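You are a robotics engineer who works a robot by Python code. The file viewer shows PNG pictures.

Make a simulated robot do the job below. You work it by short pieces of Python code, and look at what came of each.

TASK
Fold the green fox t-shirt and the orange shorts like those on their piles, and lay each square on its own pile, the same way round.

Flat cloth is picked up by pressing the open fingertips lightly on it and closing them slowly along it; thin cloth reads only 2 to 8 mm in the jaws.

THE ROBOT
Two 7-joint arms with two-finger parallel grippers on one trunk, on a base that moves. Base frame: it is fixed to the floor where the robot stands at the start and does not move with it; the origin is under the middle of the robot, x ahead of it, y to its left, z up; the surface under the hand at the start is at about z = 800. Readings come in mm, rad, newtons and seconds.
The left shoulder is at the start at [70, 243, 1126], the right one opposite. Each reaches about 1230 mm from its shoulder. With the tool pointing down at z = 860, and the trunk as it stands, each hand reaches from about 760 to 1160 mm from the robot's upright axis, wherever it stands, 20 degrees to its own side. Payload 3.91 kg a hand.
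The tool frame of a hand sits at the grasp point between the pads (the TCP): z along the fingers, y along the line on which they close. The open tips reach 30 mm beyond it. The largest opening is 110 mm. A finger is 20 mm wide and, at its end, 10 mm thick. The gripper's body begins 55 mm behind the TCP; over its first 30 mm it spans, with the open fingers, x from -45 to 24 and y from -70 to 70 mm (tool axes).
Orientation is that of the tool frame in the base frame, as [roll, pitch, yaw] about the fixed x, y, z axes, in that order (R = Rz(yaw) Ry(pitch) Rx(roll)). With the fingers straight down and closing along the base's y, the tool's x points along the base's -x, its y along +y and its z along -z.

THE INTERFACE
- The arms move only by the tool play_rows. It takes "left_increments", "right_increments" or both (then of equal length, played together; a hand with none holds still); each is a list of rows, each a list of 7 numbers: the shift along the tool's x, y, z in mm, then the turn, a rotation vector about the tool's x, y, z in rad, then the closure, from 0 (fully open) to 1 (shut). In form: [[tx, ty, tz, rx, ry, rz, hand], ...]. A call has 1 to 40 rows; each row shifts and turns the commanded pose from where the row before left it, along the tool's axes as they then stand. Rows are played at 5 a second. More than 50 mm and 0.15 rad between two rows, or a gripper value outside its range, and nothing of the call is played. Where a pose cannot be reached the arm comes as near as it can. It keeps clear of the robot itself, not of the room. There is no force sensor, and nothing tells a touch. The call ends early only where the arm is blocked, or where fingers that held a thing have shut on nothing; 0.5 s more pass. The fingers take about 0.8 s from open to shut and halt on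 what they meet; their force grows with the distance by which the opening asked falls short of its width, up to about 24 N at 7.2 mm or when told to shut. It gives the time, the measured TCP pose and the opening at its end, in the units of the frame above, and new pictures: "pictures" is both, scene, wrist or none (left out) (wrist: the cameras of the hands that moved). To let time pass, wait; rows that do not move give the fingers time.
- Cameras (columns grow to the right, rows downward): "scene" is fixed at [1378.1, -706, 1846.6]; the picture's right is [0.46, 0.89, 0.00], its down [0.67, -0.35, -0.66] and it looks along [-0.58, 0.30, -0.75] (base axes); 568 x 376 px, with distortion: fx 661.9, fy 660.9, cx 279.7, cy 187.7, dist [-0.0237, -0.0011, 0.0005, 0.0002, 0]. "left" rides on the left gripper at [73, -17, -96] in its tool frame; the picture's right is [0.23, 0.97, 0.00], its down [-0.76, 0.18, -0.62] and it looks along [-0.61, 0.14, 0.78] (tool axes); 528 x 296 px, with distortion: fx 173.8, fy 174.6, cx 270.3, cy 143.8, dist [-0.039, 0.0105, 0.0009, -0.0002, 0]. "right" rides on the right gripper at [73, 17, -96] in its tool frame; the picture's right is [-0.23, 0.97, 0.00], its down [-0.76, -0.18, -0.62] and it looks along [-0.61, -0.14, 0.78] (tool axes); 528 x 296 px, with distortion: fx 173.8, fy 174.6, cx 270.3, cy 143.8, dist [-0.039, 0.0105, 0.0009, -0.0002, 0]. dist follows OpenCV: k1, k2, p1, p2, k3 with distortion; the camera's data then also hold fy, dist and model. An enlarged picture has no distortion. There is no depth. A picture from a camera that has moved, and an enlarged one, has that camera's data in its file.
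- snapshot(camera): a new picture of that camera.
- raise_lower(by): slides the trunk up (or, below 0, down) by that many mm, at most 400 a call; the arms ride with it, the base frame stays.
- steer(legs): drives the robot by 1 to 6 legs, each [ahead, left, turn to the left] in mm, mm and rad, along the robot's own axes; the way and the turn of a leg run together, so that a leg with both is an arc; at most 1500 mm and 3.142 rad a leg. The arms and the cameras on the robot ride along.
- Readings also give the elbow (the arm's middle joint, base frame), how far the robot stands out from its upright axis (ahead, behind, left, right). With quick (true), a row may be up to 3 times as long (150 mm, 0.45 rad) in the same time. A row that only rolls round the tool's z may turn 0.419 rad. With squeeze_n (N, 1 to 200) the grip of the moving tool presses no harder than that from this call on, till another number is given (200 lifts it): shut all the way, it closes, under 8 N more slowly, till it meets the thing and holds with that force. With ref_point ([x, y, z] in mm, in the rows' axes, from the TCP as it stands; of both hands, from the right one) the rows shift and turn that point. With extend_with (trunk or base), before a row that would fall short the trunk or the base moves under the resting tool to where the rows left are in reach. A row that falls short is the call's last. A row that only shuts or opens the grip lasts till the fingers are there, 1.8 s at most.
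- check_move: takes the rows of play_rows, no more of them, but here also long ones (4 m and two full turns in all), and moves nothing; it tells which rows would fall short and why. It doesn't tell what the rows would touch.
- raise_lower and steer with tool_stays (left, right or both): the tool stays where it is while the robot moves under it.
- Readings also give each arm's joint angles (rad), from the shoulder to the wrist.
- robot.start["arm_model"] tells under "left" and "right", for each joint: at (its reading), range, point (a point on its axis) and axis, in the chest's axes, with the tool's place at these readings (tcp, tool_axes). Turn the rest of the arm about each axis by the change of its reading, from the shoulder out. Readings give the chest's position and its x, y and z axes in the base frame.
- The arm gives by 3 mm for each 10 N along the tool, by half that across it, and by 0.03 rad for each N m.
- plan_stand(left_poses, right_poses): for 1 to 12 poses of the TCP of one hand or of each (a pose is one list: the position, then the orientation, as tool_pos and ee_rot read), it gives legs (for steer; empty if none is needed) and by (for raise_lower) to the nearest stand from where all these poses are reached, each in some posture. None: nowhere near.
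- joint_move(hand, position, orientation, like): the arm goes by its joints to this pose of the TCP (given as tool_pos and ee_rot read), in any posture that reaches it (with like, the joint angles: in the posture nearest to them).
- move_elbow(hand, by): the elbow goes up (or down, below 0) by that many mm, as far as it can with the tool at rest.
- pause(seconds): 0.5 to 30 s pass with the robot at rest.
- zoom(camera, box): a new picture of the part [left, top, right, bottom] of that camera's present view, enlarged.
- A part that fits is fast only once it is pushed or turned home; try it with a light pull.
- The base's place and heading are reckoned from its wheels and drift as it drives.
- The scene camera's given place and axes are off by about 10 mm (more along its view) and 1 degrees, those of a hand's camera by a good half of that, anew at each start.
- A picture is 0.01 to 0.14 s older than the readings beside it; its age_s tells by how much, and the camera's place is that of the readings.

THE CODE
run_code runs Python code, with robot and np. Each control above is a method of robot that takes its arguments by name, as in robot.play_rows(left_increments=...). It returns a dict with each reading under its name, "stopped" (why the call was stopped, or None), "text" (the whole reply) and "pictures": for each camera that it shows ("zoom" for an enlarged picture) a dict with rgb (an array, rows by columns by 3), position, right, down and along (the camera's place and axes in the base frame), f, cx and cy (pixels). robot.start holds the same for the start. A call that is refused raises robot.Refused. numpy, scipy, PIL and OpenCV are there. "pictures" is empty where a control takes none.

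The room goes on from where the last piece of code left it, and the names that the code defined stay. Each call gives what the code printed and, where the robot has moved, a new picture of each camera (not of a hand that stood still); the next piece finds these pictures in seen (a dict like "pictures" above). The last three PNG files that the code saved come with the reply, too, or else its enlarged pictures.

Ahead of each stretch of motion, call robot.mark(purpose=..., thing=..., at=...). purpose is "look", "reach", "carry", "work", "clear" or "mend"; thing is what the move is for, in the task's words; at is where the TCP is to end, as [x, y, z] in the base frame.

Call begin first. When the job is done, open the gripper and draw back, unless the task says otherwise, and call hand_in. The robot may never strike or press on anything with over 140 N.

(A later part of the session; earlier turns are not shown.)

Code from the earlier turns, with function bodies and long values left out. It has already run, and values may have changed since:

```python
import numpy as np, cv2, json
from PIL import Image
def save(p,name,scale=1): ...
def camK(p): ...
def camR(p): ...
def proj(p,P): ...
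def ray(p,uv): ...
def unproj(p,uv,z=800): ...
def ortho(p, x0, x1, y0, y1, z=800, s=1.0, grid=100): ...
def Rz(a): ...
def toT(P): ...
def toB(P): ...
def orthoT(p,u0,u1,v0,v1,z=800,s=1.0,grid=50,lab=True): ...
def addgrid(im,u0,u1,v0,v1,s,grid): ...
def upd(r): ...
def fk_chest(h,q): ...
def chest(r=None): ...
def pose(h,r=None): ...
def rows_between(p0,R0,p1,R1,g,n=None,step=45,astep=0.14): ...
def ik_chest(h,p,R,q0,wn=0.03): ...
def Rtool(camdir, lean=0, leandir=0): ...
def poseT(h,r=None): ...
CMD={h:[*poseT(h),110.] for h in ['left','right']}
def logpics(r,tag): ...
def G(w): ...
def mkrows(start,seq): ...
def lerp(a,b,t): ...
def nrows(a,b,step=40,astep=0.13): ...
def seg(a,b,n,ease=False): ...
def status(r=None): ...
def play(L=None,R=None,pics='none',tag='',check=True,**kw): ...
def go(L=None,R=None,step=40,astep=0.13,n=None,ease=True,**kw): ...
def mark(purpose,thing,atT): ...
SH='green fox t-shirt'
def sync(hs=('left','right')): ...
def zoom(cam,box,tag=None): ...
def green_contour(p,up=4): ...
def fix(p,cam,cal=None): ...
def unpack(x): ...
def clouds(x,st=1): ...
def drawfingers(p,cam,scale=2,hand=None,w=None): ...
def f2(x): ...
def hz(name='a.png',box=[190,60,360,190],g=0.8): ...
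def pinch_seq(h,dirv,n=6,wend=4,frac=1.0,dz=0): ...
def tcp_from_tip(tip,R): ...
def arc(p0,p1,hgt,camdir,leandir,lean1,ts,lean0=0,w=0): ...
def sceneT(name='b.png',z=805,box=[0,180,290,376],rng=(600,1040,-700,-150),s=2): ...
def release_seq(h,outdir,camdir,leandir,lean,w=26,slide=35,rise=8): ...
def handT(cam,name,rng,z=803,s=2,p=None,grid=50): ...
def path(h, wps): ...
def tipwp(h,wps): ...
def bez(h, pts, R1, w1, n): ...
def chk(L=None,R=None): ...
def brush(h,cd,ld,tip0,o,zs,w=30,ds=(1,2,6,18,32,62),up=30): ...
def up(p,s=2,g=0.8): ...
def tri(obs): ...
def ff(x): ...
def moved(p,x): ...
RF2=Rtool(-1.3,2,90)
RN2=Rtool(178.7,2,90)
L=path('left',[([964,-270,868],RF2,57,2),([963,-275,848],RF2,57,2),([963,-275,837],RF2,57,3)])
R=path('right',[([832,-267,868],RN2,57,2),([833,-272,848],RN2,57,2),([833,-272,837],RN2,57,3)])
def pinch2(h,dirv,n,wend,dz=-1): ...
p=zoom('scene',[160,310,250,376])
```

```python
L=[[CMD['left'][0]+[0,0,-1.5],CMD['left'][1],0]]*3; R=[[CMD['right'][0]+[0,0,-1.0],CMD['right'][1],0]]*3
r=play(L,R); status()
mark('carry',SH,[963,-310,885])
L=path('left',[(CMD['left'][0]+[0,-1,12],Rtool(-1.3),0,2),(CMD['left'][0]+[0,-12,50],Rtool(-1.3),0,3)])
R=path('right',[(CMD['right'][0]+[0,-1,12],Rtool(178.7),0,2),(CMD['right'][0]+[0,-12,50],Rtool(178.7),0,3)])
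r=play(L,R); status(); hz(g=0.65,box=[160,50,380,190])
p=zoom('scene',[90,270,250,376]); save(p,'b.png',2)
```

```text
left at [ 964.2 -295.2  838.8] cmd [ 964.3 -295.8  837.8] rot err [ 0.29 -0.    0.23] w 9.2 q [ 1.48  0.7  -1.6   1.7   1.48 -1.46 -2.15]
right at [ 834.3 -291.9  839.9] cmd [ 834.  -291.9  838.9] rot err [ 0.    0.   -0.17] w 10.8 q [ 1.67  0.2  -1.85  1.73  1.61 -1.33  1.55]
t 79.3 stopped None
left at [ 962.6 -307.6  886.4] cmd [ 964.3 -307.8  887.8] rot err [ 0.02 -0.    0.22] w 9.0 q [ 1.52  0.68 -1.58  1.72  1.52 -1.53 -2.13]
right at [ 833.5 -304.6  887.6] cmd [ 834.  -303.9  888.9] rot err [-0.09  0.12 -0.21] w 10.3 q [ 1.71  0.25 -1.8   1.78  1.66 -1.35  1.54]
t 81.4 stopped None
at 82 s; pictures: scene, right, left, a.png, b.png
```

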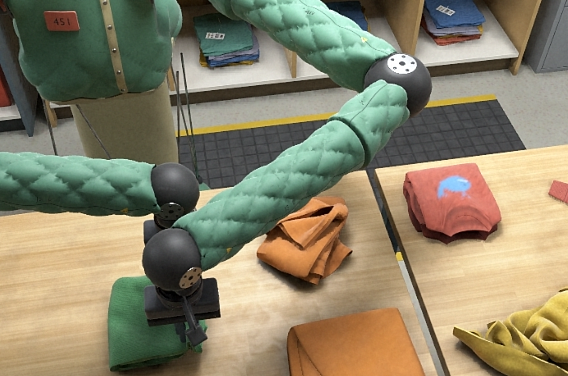

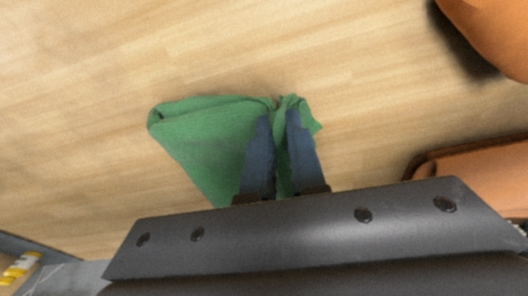

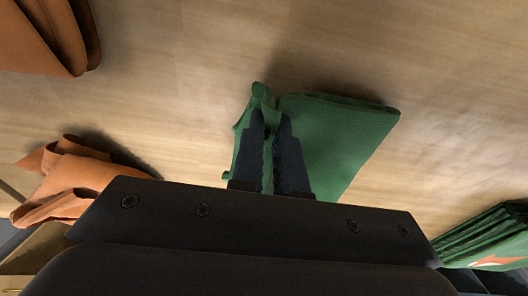

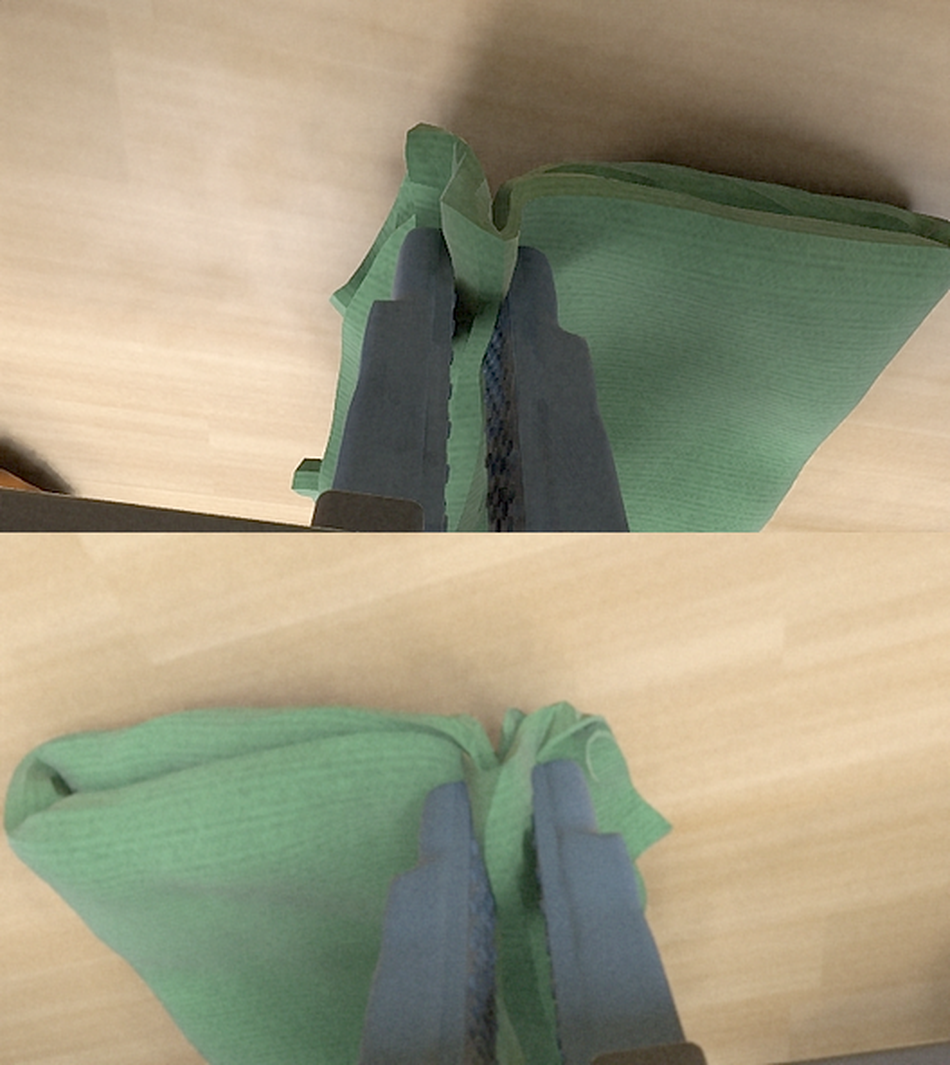

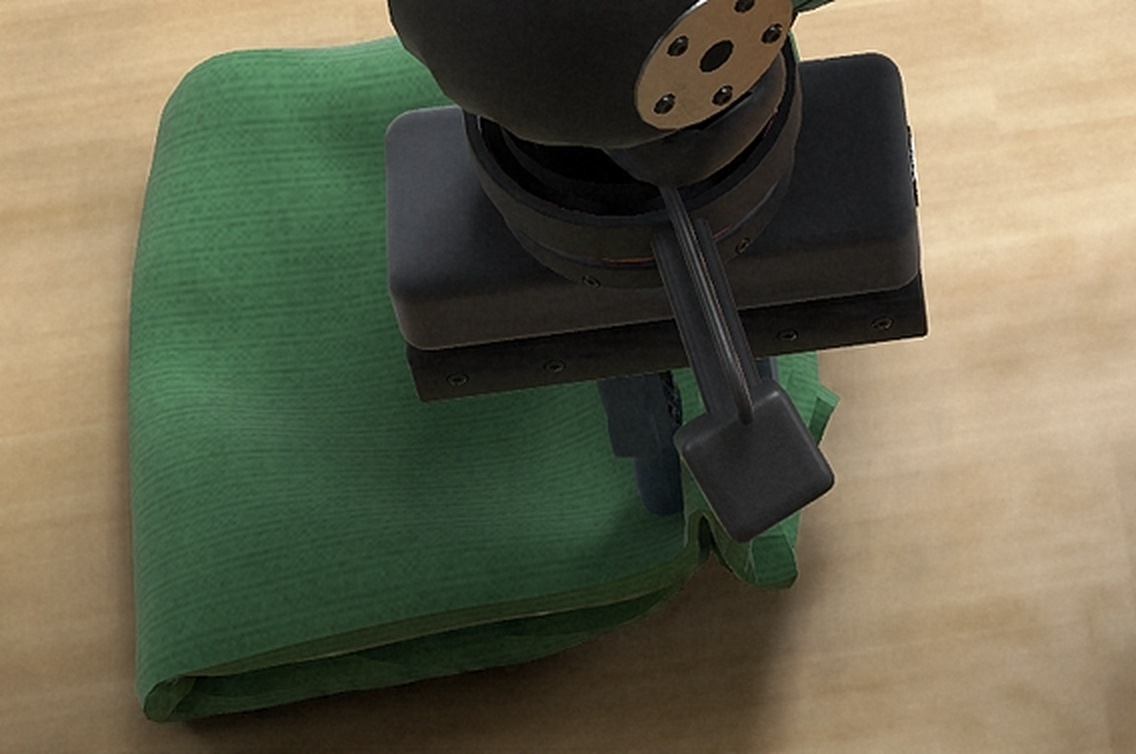

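```python
def pair(mid,ang,lean,sep=130.0,w=0,leanrel=-90):
    # ang: heading of the line right->left hand; mid: midpoint of the fingertips
    d=np.array([np.cos(np.radians(ang)),np.sin(np.radians(ang)),0]); mid=np.array(mid,float)
    Rl=Rtool(ang,lean,ang+leanrel);Rr=Rtool(ang+180,lean,ang+leanrel)
    return [tcp_from_tip(mid+d*sep/2,Rl),Rl,w],[tcp_from_tip(mid-d*sep/2,Rr),Rr,w]
sync(); 
m0=(CMD['left'][0]+CMD['right'][0])/2-[0,0,30]; print(m0,np.linalg.norm(CMD['left'][0]-CMD['right'][0]))
from scipy.interpolate import CubicSpline,PchipInterpolator
def pairpath(keys,n,**kw):
    K=np.array(keys,float); t=K[:,0]; f=PchipInterpolator(t,K[:,1:]); L=[];R=[]
    for s in np.linspace(t[0],t[-1],n+1)[1:]:
        a=f(s); l,r_=pair(a[:3],a[3],a[4],**kw); L.append(l);R.append(r_)
    return L,R
L1,R1=pairpath([[0,*m0,-1.3,0],[1,898,-345,910,-1.3,8],[2,895,-400,955,0,18],[3,880,-470,1010,8,25]],12,sep=129.5)
L2,R2=pairpath([[0,880,-470,1010,8,25],[1,800,-650,1040,40,25],[2,700,-810,1045,75,28],[3,650,-872,1030,92,30]],20,sep=129.5)
chk(L1+L2,R1+R2)
```

```text
[ 898.05 -306.14  857.  ] 129.09477138908457
every row is in reach
at 82 s; pictures: scene
```

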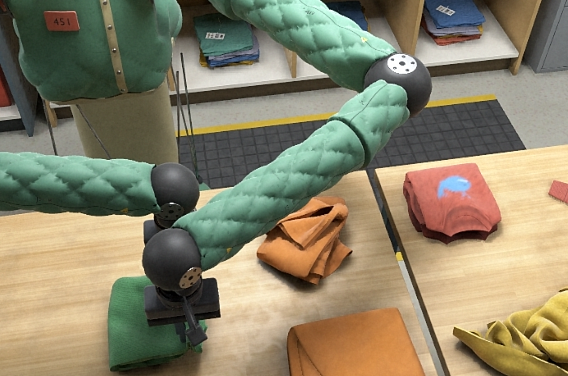

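```python
mark('carry',SH,L2[-1][0])
r=play(L1,R1); status(); hz(g=0.65,box=[160,30,380,190])
p=zoom('scene',[0,170,200,330]); save(p,'b.png',2)
```

```text
left at [ 945.1 -474.5 1037.7] cmd [ 945.9 -473.5 1037.2] rot err [ 0.1  -0.16 -0.08] w 8.5 q [ 1.94  0.25 -1.89  1.53  1.82 -1.79 -1.82]
right at [ 816.7 -492.4 1037. ] cmd [ 817.6 -491.6 1037.2] rot err [ 0.31 -0.07  0.23] w 9.7 q [ 1.71  0.76 -1.56  2.04  1.89 -1.22  1.12]
t 85.9 stopped None
at 88 s; pictures: scene, right, left, a.png, b.png
```

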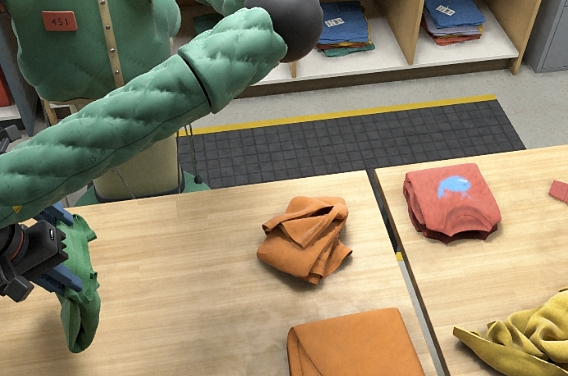

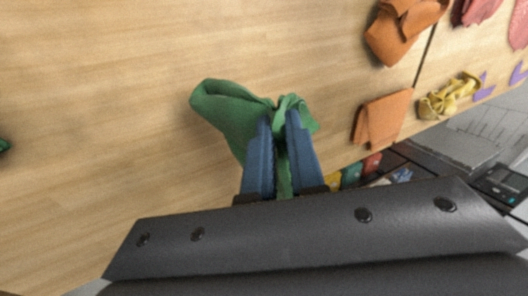

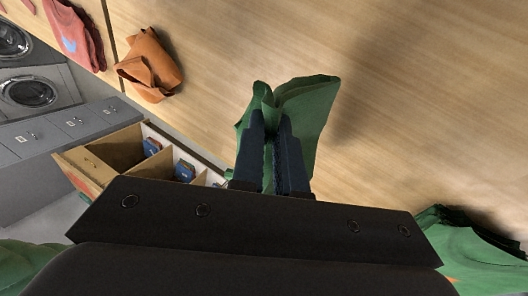

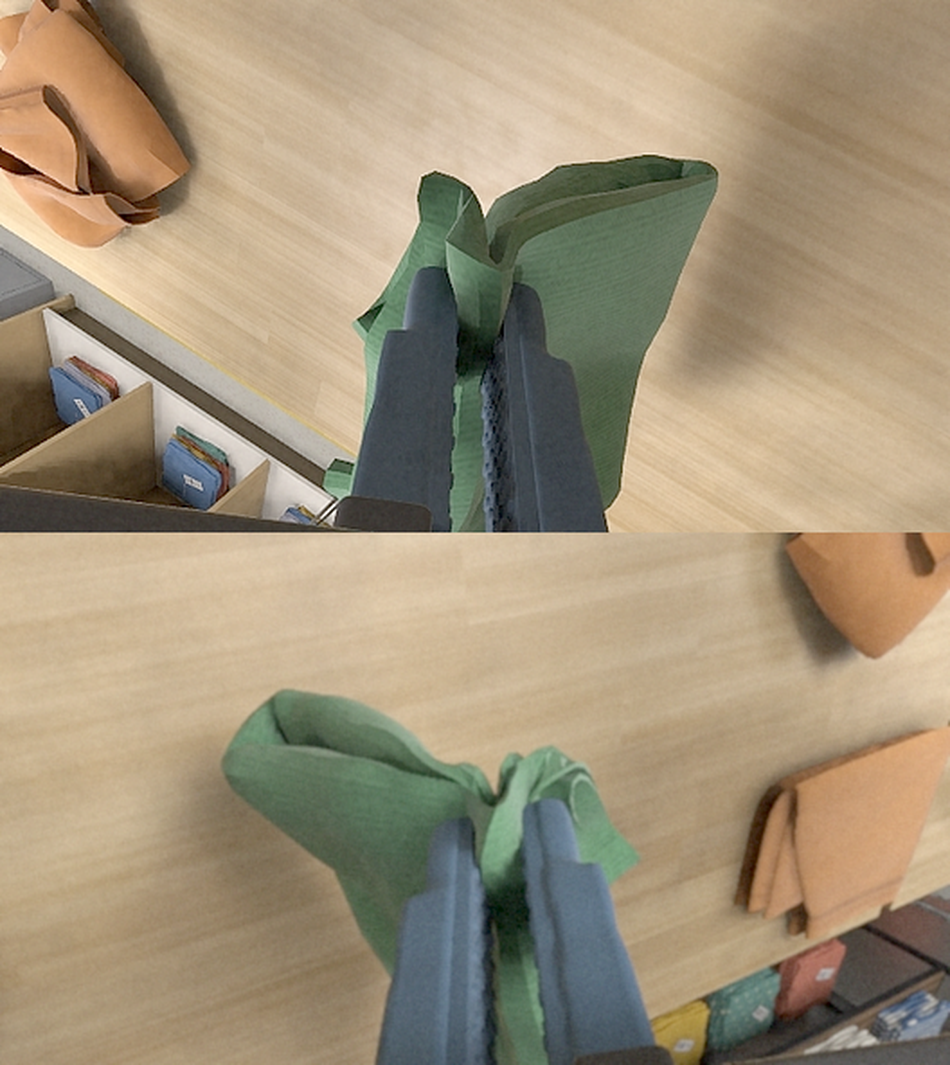

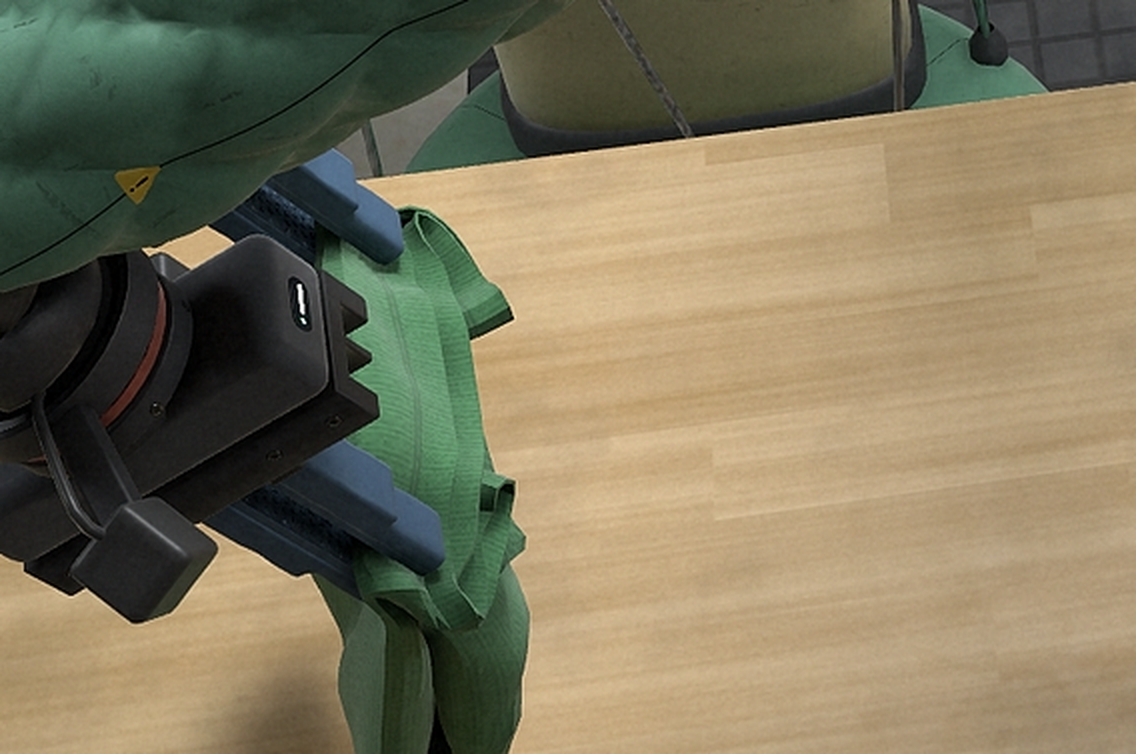

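```python
L2,R2=pairpath([[0,880,-470,1010,8,25],[1,800,-650,1035,40,26],[2,690,-810,1035,75,30],[3,632,-872,1018,92,33]],20,sep=129.5)
r=play(L2,R2,pics='both'); status()
a=zoom('left',[100,0,440,190]); b=zoom('right',[100,0,440,190]); Image.fromarray(np.vstack([up(a),up(b)])).save('a.png')
```

```text
left at [ 646.4 -805.4 1041.9] cmd [ 646.1 -806.7 1043.2] rot err [ 0.29 -0.07 -0.03] w 8.1 q [ 1.87 -0.1  -1.71  1.58  2.45 -1.38 -0.01]
right at [ 652.7 -936.6 1040.7] cmd [ 650.6 -936.1 1043.2] rot err [ 0.12 -0.19  0.12] w 8.7 q [ 2.32  1.38 -2.22  2.12  2.1  -2.01 -0.81]
t 93.0 stopped None
at 94 s; pictures: scene, right, left, a.png
```

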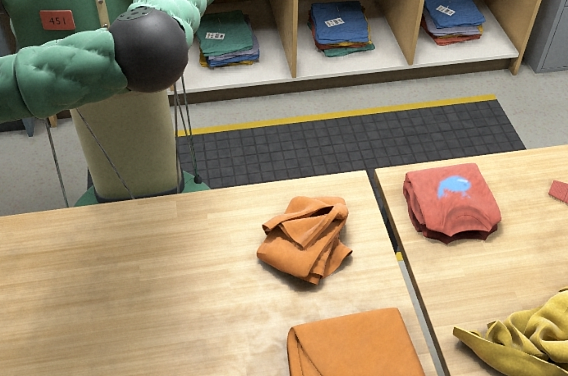

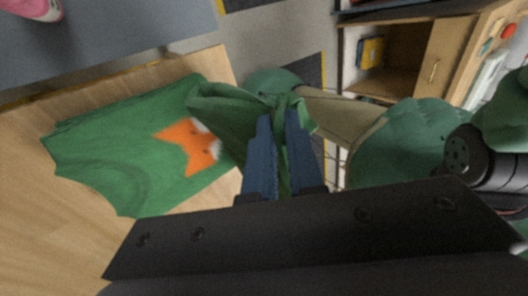

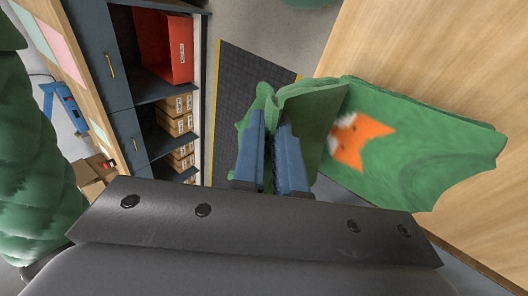

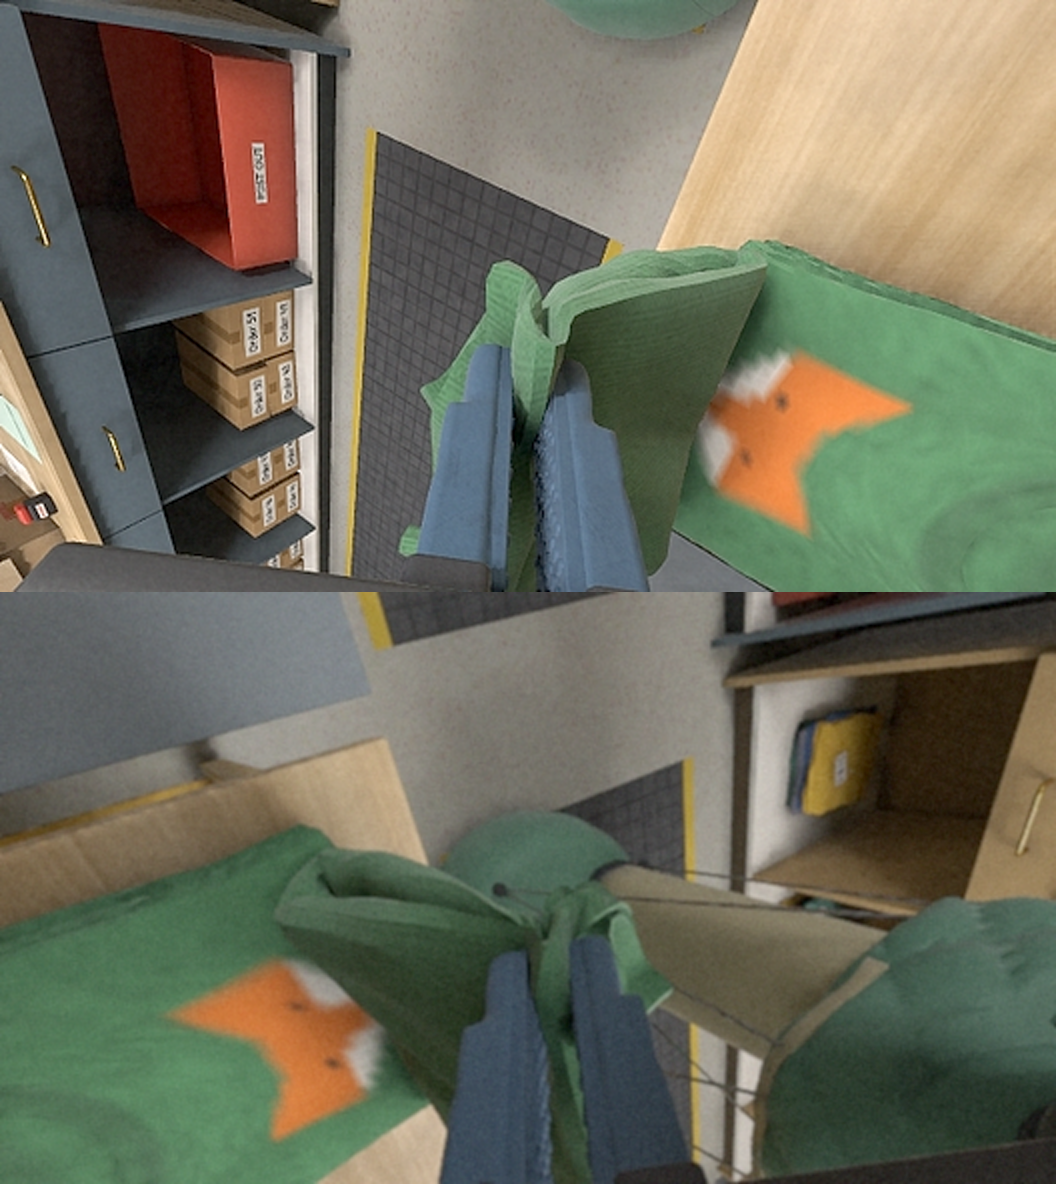

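```python
fa=fix(a,'left');fb=fix(b,'right')
for z in (865,875,885):
    print(z,toT(unproj(fa,np.array([[766,266],[745,245],[668,560],[715,400]])/2,z)).round().tolist(),toT(unproj(fb,np.array([[277,323],[325,257],[380,440],[435,510]])/2,z)).round().tolist())
print(tri([(fa,np.array([668,560])/2),(fb,np.array([277,323])/2)]))
ims=[orthoT(fix(r['pictures'][c],c),580,920,-1020,-740,z=850,s=2.4,grid=20) for c in ('left','right')]
Image.fromarray(np.hstack(ims)).save('b.png')
```

```text
865 [[659.0, -789.0, 865.0], [647.0, -785.0, 865.0], [695.0, -971.0, 865.0], [670.0, -858.0, 865.0]] [[687.0, -935.0, 865.0], [656.0, -954.0, 865.0], [668.0, -857.0, 865.0], [656.0, -794.0, 865.0]]
875 [[660.0, -787.0, 875.0], [648.0, -782.0, 875.0], [695.0, -962.0, 875.0], [670.0, -853.0, 875.0]] [[687.0, -938.0, 875.0], [657.0, -956.0, 875.0], [669.0, -863.0, 875.0], [658.0, -802.0, 875.0]]
885 [[661.0, -785.0, 885.0], [649.0, -780.0, 885.0], [694.0, -953.0, 885.0], [670.0, -848.0, 885.0]] [[688.0, -941.0, 885.0], [659.0, -959.0, 885.0], [670.0, -869.0, 885.0], [659.0, -810.0, 885.0]]
(array([ 690.65, -943.68,  895.6 ]), [2.6, 2.6])
at 94 s; pictures: b.png
```

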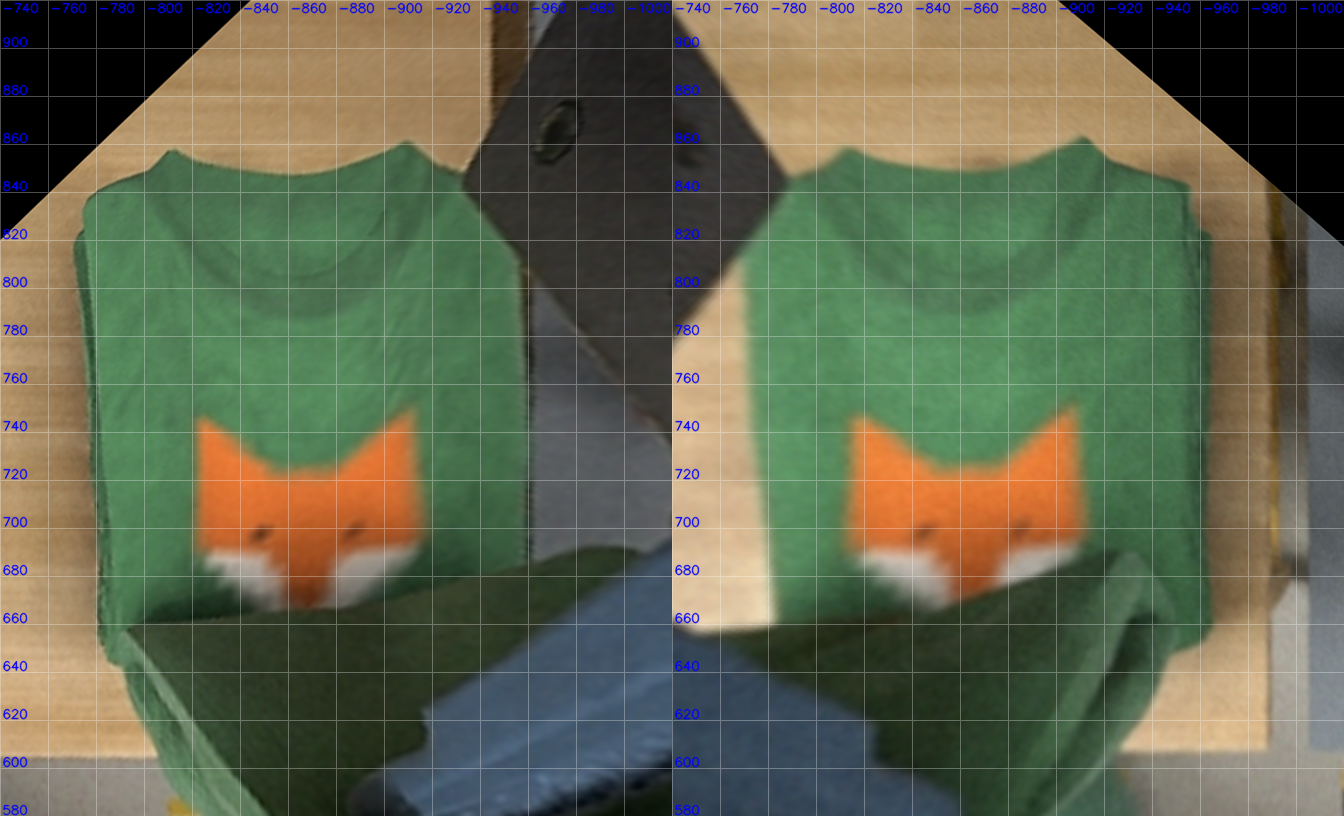

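```python
L3,R3=pairpath([[0,632,-872,1018,92,33],[0.7,624,-872,999,92,35],[1.4,655,-871,985,92,36],[2.4,715,-868.5,952,92,38],[3.2,752,-867,915,92,38],[4,772,-866.3,885,92,38]],16,sep=129.5)
mark('carry',SH,L3[-1][0])
r=play(L3,R3,pics='both'); status()
a=zoom('left',[90,20,430,200]); b=zoom('right',[110,20,450,200]); Image.fromarray(np.vstack([up(a),up(b)])).save('a.png')
ims=[orthoT(fix(r['pictures'][c],c),580,920,-1020,-740,z=852,s=2.4,grid=20) for c in ('left','right')]
Image.fromarray(np.hstack(ims)).save('b.png')
```

```text
left at [ 788.6 -799.5  907.7] cmd [ 788.2 -800.9  908.6] rot err [ 0.18 -0.09  0.03] w 8.1 q [ 1.67 -0.14 -1.82  1.25  2.39 -1.51 -0.28]
right at [ 795.5 -929.2  907.2] cmd [ 792.7 -930.4  908.6] rot err [ 0.3  -0.25  0.18] w 8.7 q [ 2.03  1.08 -2.28  1.78  2.06 -1.79 -1.02]
t 98.7 stopped None
at 99 s; pictures: scene, right, left, a.png, b.png
```

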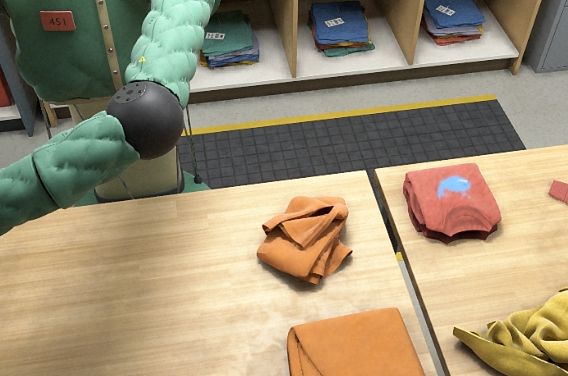

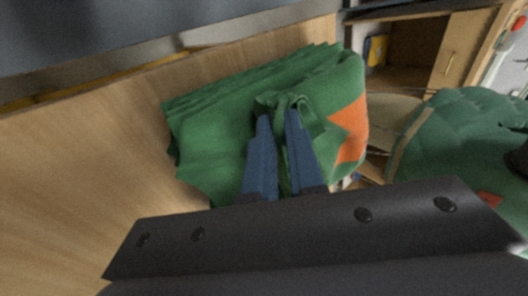

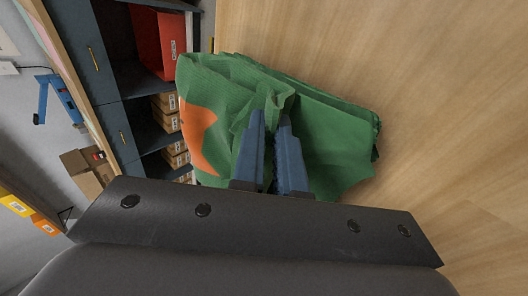

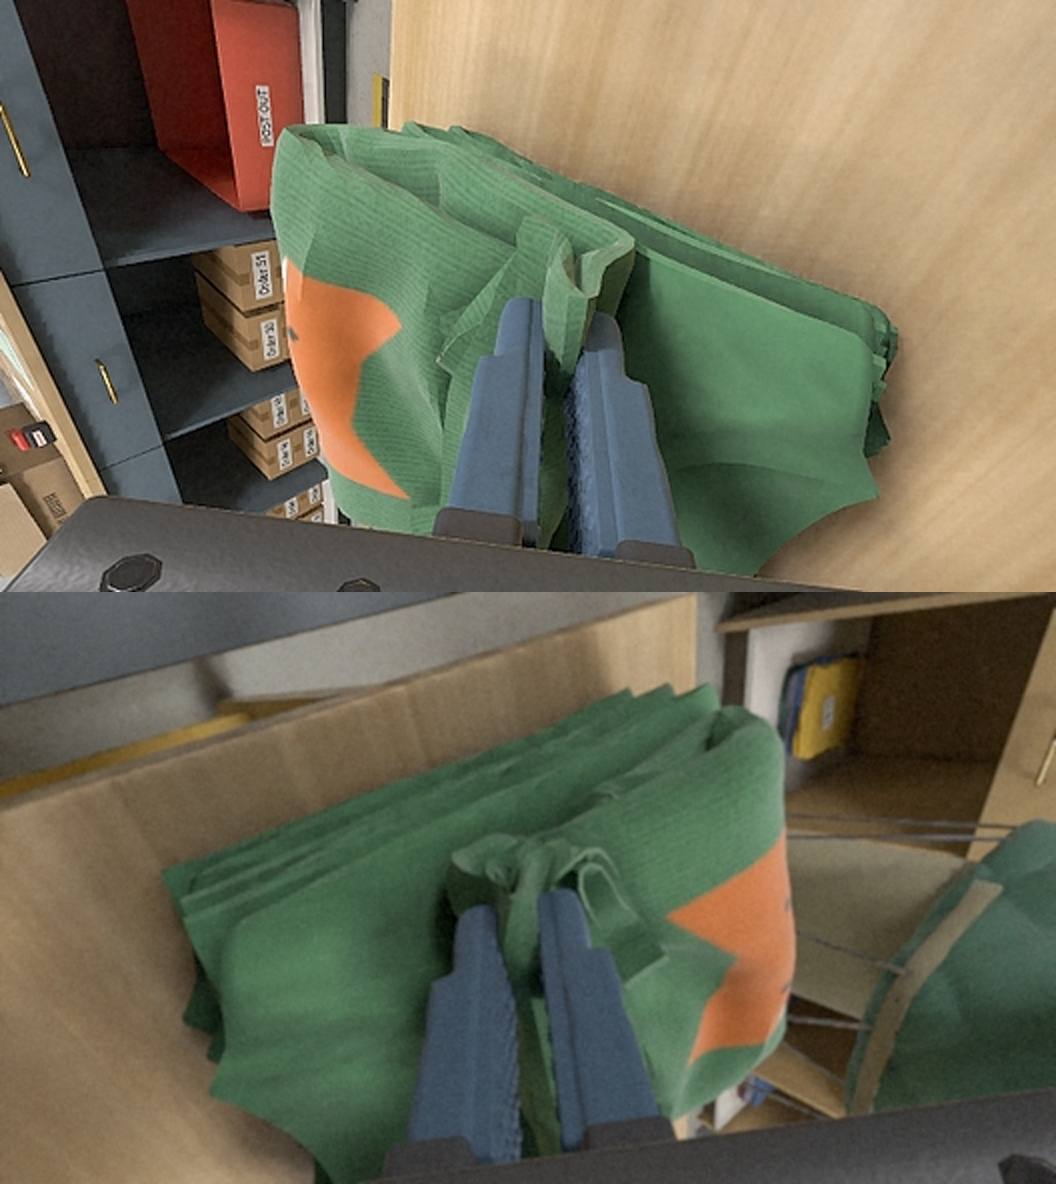

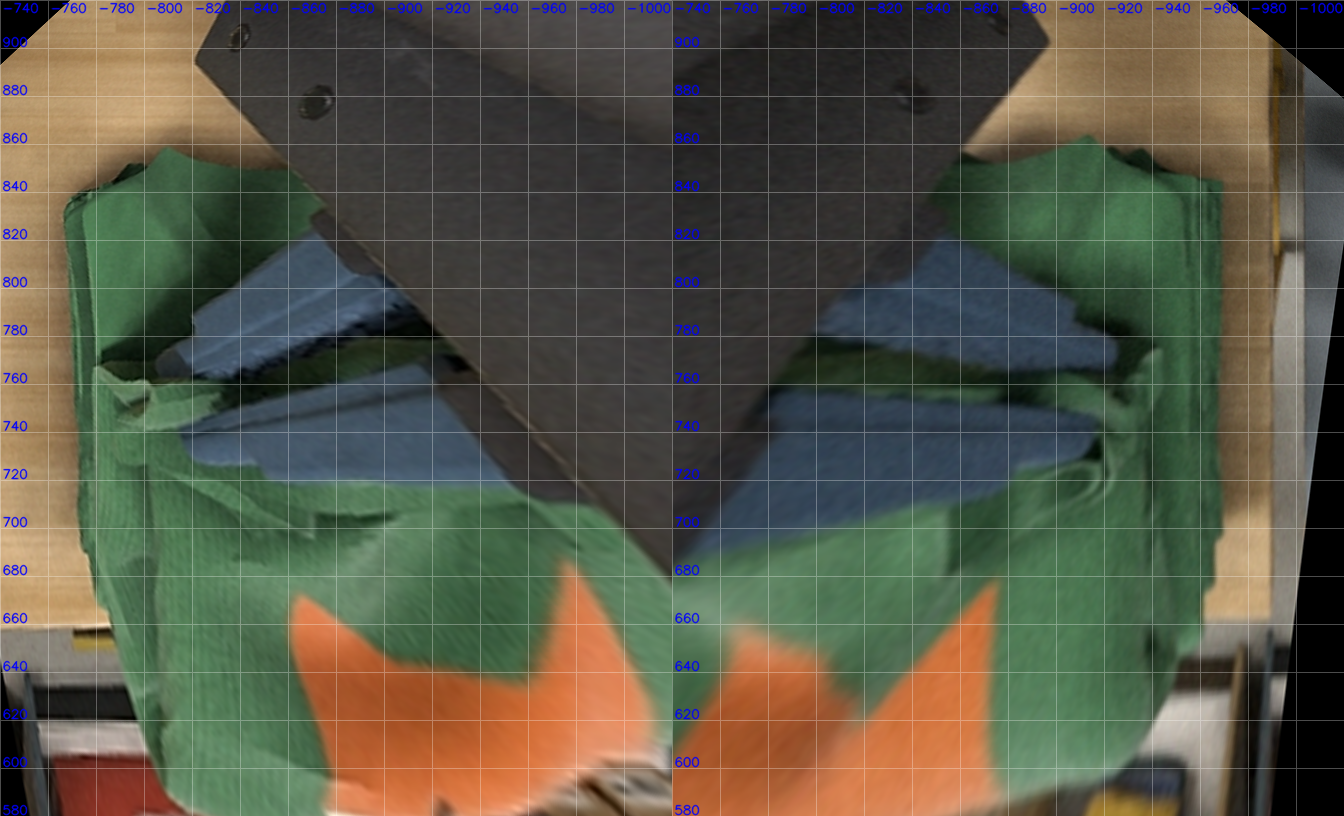

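```python
fa=fix(a,'left');fb=fix(b,'right')
for z in (855,865,875,885):
    print(z,toT(unproj(fa,np.array([[287,129],[273,180],[318,125]])/2,z)).round().tolist(),toT(unproj(fb,np.array([[742,113],[775,140],[722,113]])/2,z)).round().tolist())
print('earL',tri([(fa,np.array([402,326])/2),(fb,np.array([690,1066-592])/2)]),'earR',tri([(fa,np.array([410,500])/2),(fb,np.array([666,918-592])/2)]))
print('eyeL',tri([(fa,np.array([292,333])/2),(fb,np.array([788,992-592])/2)]))
a2=zoom('left',[160,35,310,125]); b2=zoom('right',[270,25,390,115]); Image.fromarray(np.vstack([up(a2),up(b2)])).save('a.png')
```

```text
855 [[598.0, -807.0, 855.0], [583.0, -835.0, 855.0], [621.0, -798.0, 855.0]] [[636.0, -949.0, 855.0], [610.0, -932.0, 855.0], [649.0, -952.0, 855.0]]
865 [[615.0, -801.0, 865.0], [601.0, -827.0, 865.0], [636.0, -793.0, 865.0]] [[652.0, -953.0, 865.0], [628.0, -937.0, 865.0], [664.0, -956.0, 865.0]]
875 [[633.0, -795.0, 875.0], [620.0, -819.0, 875.0], [652.0, -787.0, 875.0]] [[668.0, -957.0, 875.0], [646.0, -942.0, 875.0], [679.0, -959.0, 875.0]]
885 [[650.0, -789.0, 885.0], [638.0, -810.0, 885.0], [667.0, -782.0, 885.0]] [[684.0, -961.0, 885.0], [664.0, -948.0, 885.0], [694.0, -963.0, 885.0]]
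earL (array([ 712.22, -829.67,  888.17]), [1.8, 1.8]) earR (array([ 726.42, -909.41,  888.95]), [1.1, 1.1])
eyeL (array([ 671.35, -851.84,  903.7 ]), [1.9, 1.9])
at 99 s; pictures: a.png
```

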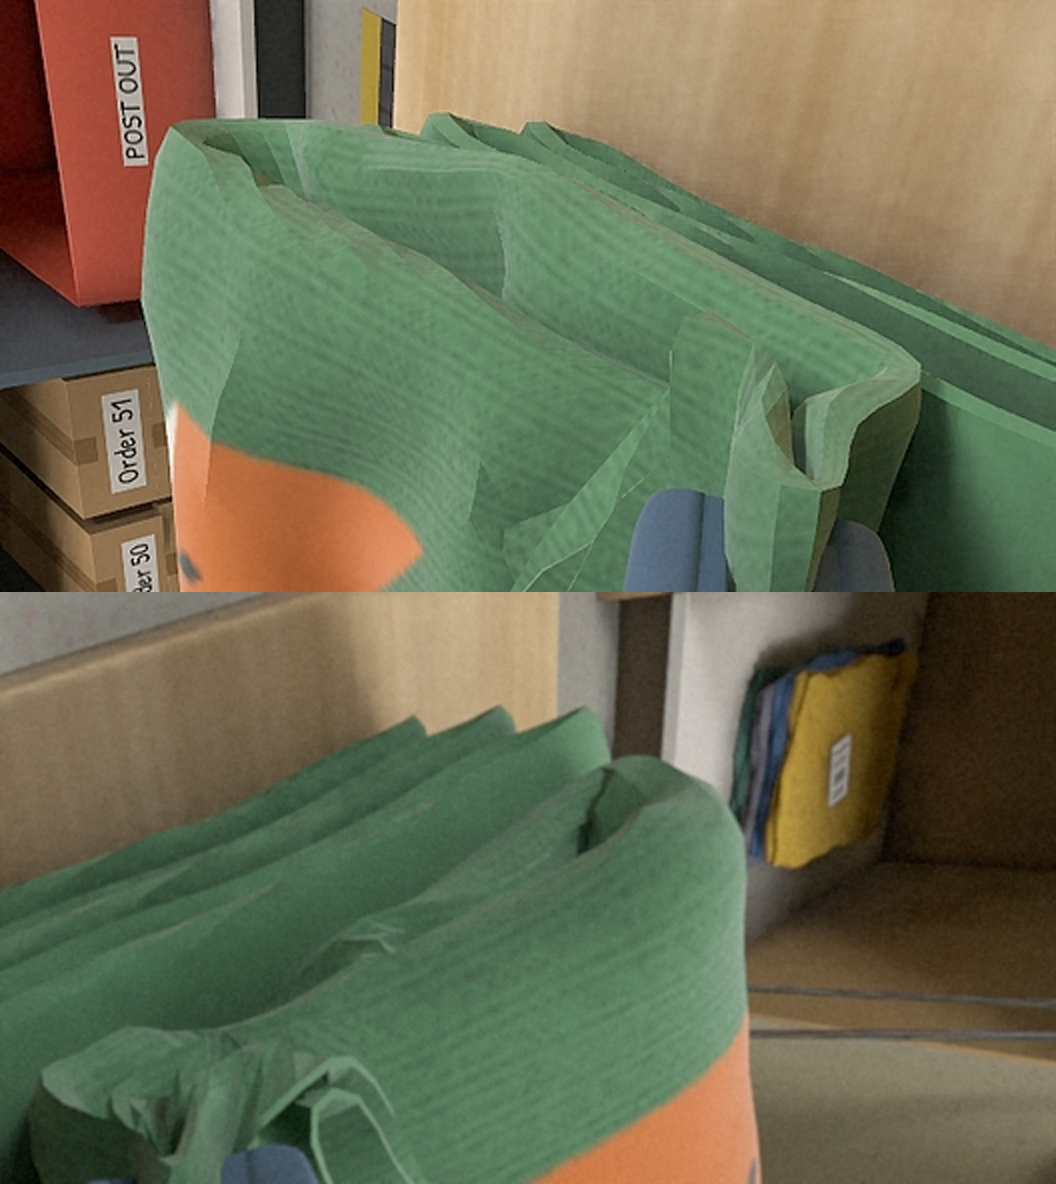

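```python
L4,R4=pairpath([[0,772,-866.3,885,92,38],[1,783,-866,882,92,39],[2,790,-866,875,91.5,40]],4,sep=129.5)
r=play(L4,R4,pics='both'); status()
a=zoom('left',[90,20,430,200]); b=zoom('right',[110,20,450,200]); Image.fromarray(np.vstack([up(a),up(b)])).save('a.png')
```

```text
left at [ 807.8 -799.9  897.1] cmd [ 807.6 -800.8  898. ] rot err [ 0.17 -0.08 -0.1 ] w 8.1 q [ 1.64 -0.16 -1.82  1.17  2.4  -1.56 -0.33]
right at [ 813.7 -929.8  896.4] cmd [ 811.  -930.2  898. ] rot err [ 0.41 -0.19  0.39] w 8.7 q [ 2.    1.03 -2.29  1.72  2.09 -1.8  -1.05]
t 100.3 stopped None
at 100 s; pictures: scene, right, left, a.png
```

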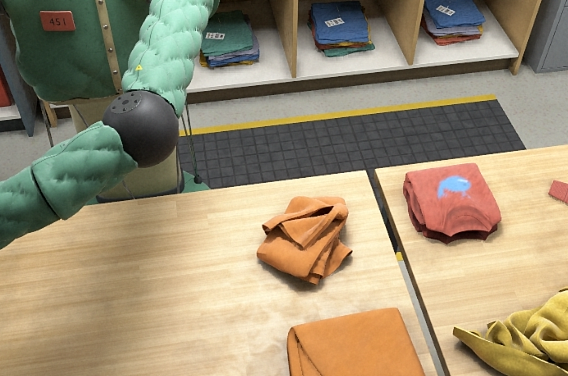

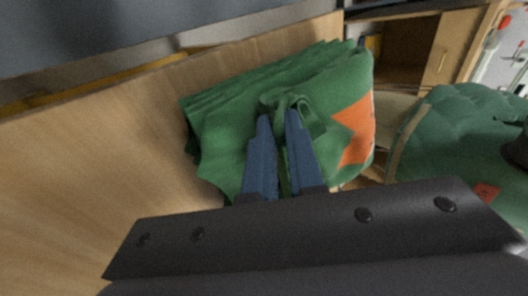

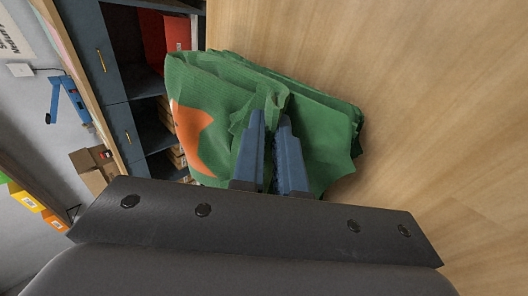

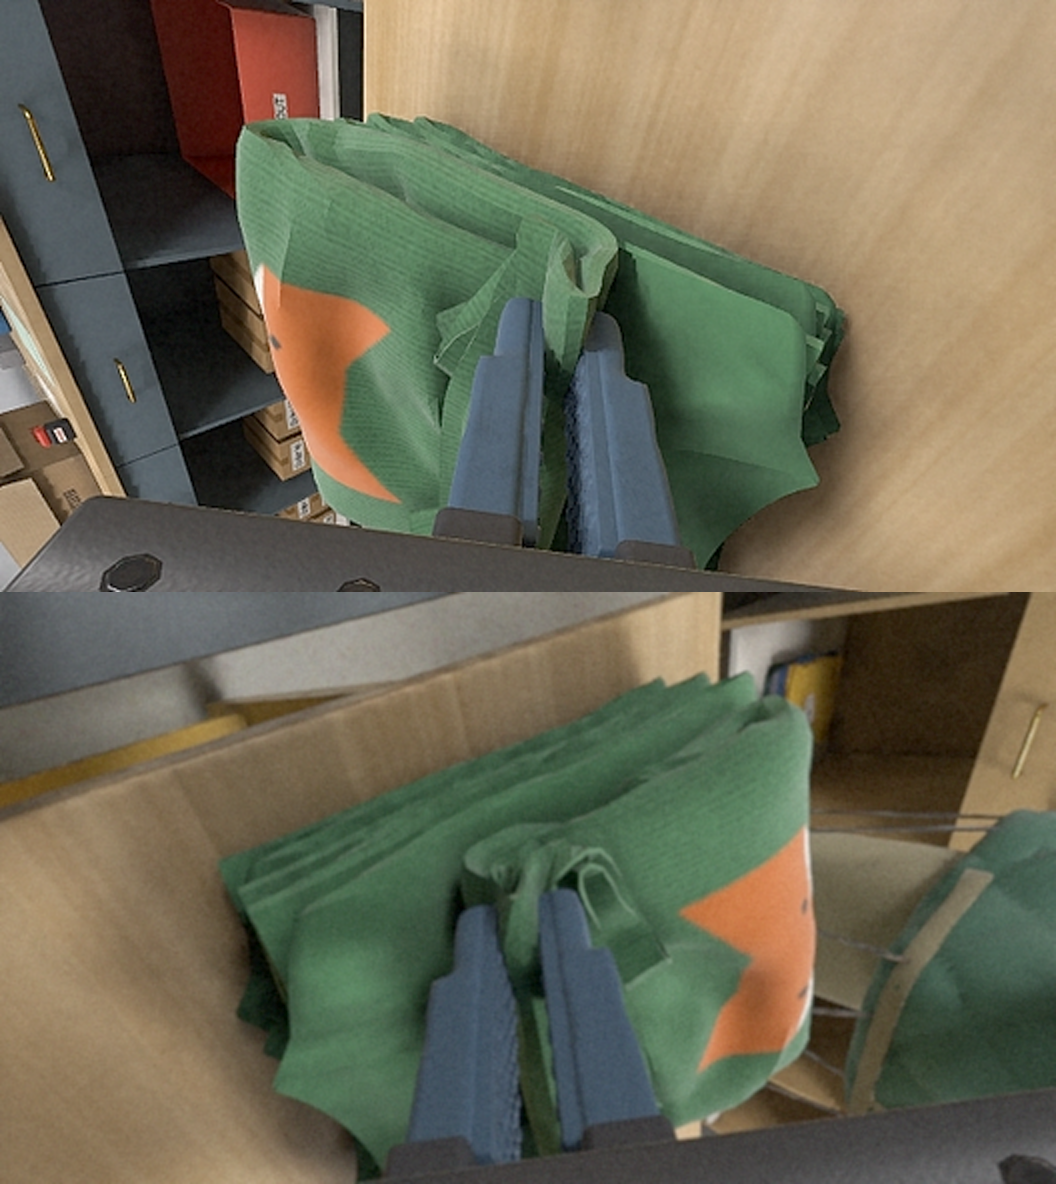

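```python
fa=fix(a,'left');fb=fix(b,'right')
print('earL',tri([(fa,np.array([390,328])/2),(fb,np.array([700,1072-592])/2)]),'earR',tri([(fa,np.array([401,502])/2),(fb,np.array([680,913-592])/2)]))
print('eyeL',tri([(fa,np.array([275,342])/2),(fb,np.array([802,994-592])/2)]))
mark('clear',SH,[830,-800,915])
L=[];R=[]
for u,z,lean,w in [(792,877,36,22),(795,879,30,38),(799,881,24,54),(802,882,18,70),(804,882,14,84)]:
    l,r_=pair([u,-866,z],91.5,lean,129.5,w); L.append(l);R.append(r_)
r=play(L,R,pics='both'); status()
a=zoom('left',[90,20,430,200]); b=zoom('right',[110,20,450,200]); Image.fromarray(np.vstack([up(a),up(b)])).save('a.png')
```

```text
earL (array([ 729.98, -828.67,  885.06]), [2.0, 2.0]) earR (array([ 741.24, -910.52,  883.74]), [1.4, 1.4])
eyeL (array([ 689.56, -852.89,  903.28]), [1.6, 1.6])
left at [ 810.  -800.   909.7] cmd [ 809.6 -801.1  911.1] rot err [ 0.11  0.07 -0.22] w 83.7 q [ 1.82 -0.15 -1.91  1.37  2.14 -1.3  -0.2 ]
right at [ 815.7 -929.6  909.5] cmd [ 813.  -930.5  911.1] rot err [ 0.17 -0.1   0.5 ] w 84.4 q [ 2.02  1.2  -2.16  1.9   1.8  -1.56 -0.96]
t 101.7 stopped None
at 102 s; pictures: scene, right, left, a.png
```

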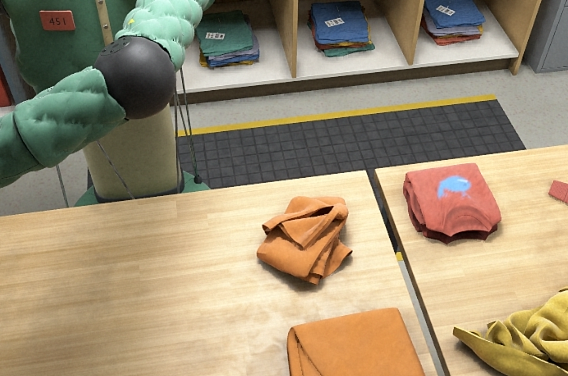

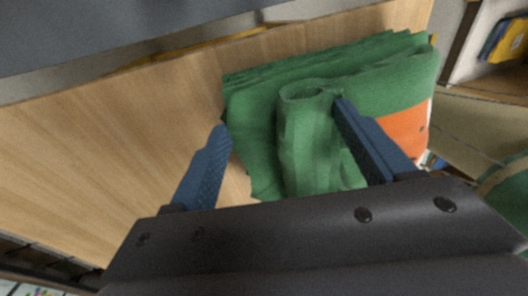

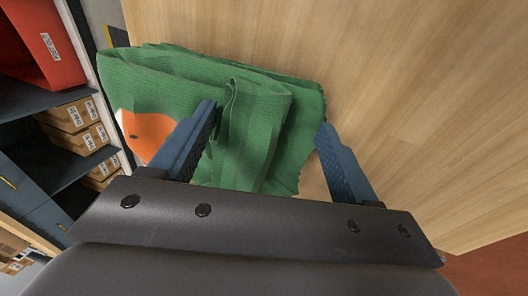

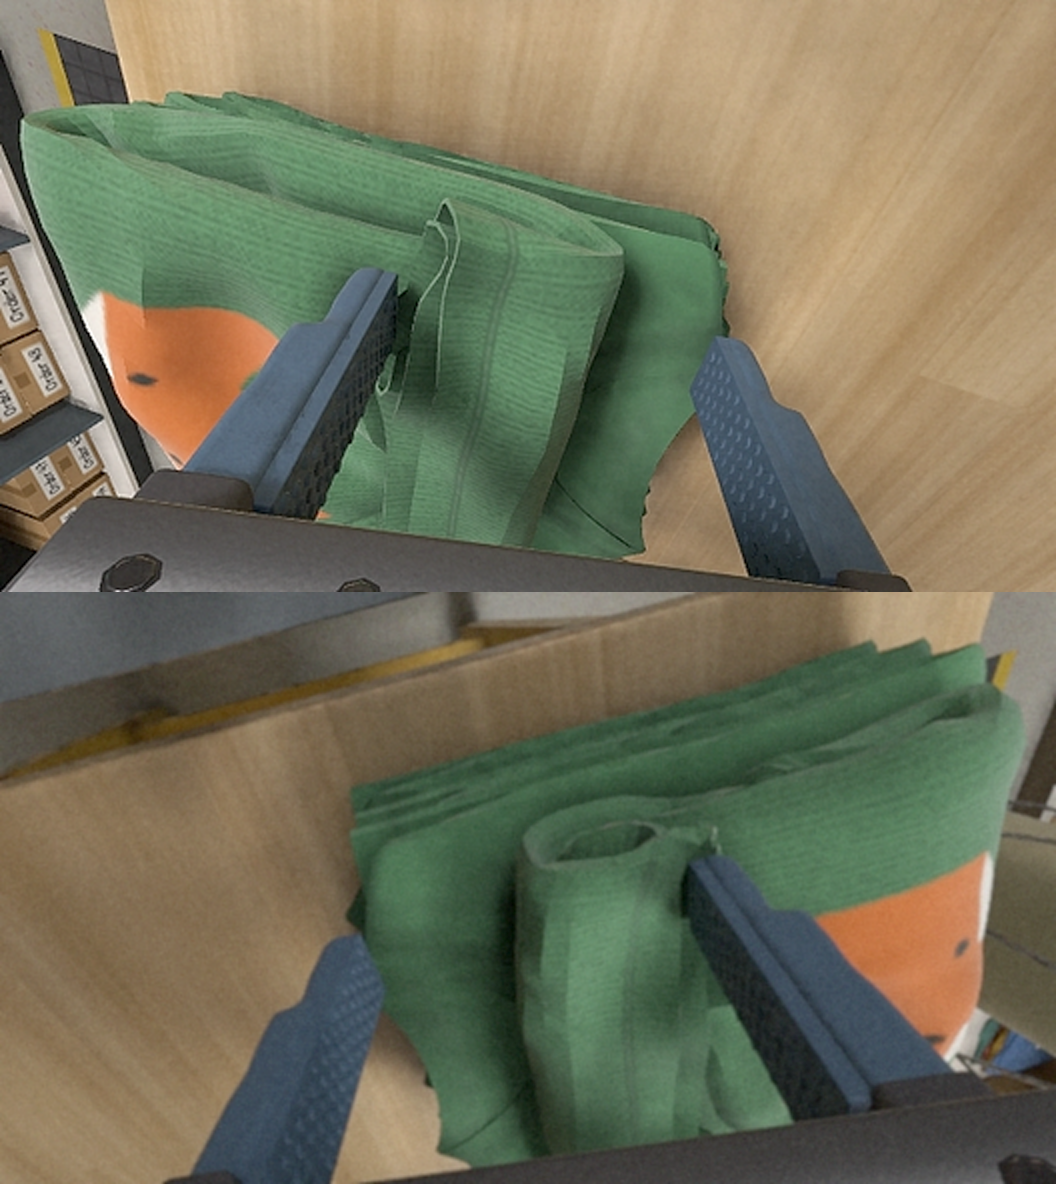

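```python
a2=zoom('left',[170,60,320,190]); b2=zoom('right',[260,65,400,195]); Image.fromarray(np.vstack([up(a2,g=0.7),up(b2,g=0.7)])).save('a.png')
fa=fix(a,'left');fb=fix(b,'right')
print(toT(fa['position']),toT(fb['position']))
for nm,uv in [('hem corner',(447,200)),('sh corner',(428,224)),('fold top',(622,255)),('fold bot',(575,215)),('collar tip',(385,392)),('chest edge',(400,225)),('near end',(25,120))]:
    print('L',nm,[toT(unproj(fa,np.array(uv)/2,z))[0].round().tolist() for z in (860,870,880,890)])
for nm,uv in [('corner',(715,830)),('fold',(527,840)),('fold top',(570,868)),('near end',(1000,690))]:
    print('R',nm,[toT(unproj(fb,(np.array(uv)-[0,592])/2,z))[0].round().tolist() for z in (860,870,880,890)])
```

```text
[ 815.09 -727.08 1000.57] [  829.49 -1001.43   998.32]
L hem corner [[761.0, -782.0, 860.0], [765.0, -778.0, 870.0], [769.0, -774.0, 880.0], [772.0, -770.0, 890.0]]
L sh corner [[756.0, -790.0, 860.0], [760.0, -786.0, 870.0], [764.0, -781.0, 880.0], [769.0, -777.0, 890.0]]
L fold top [[812.0, -781.0, 860.0], [813.0, -777.0, 870.0], [813.0, -773.0, 880.0], [813.0, -769.0, 890.0]]
L fold bot [[797.0, -774.0, 860.0], [798.0, -771.0, 870.0], [800.0, -768.0, 880.0], [801.0, -764.0, 890.0]]
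L collar tip [[745.0, -859.0, 860.0], [750.0, -850.0, 870.0], [755.0, -841.0, 880.0], [760.0, -831.0, 890.0]]
L chest edge [[747.0, -793.0, 860.0], [752.0, -789.0, 870.0], [757.0, -784.0, 880.0], [762.0, -779.0, 890.0]]
L near end [[621.0, -801.0, 860.0], [635.0, -796.0, 870.0], [649.0, -790.0, 880.0], [662.0, -785.0, 890.0]]
R corner [[741.0, -931.0, 860.0], [747.0, -936.0, 870.0], [754.0, -941.0, 880.0], [760.0, -946.0, 890.0]]
R fold [[799.0, -945.0, 860.0], [801.0, -949.0, 870.0], [803.0, -953.0, 880.0], [805.0, -957.0, 890.0]]
R fold top [[787.0, -933.0, 860.0], [790.0, -938.0, 870.0], [794.0, -943.0, 880.0], [797.0, -948.0, 890.0]]
R near end [[650.0, -948.0, 860.0], [663.0, -952.0, 870.0], [676.0, -955.0, 880.0], [689.0, -959.0, 890.0]]
at 102 s; pictures: a.png
```

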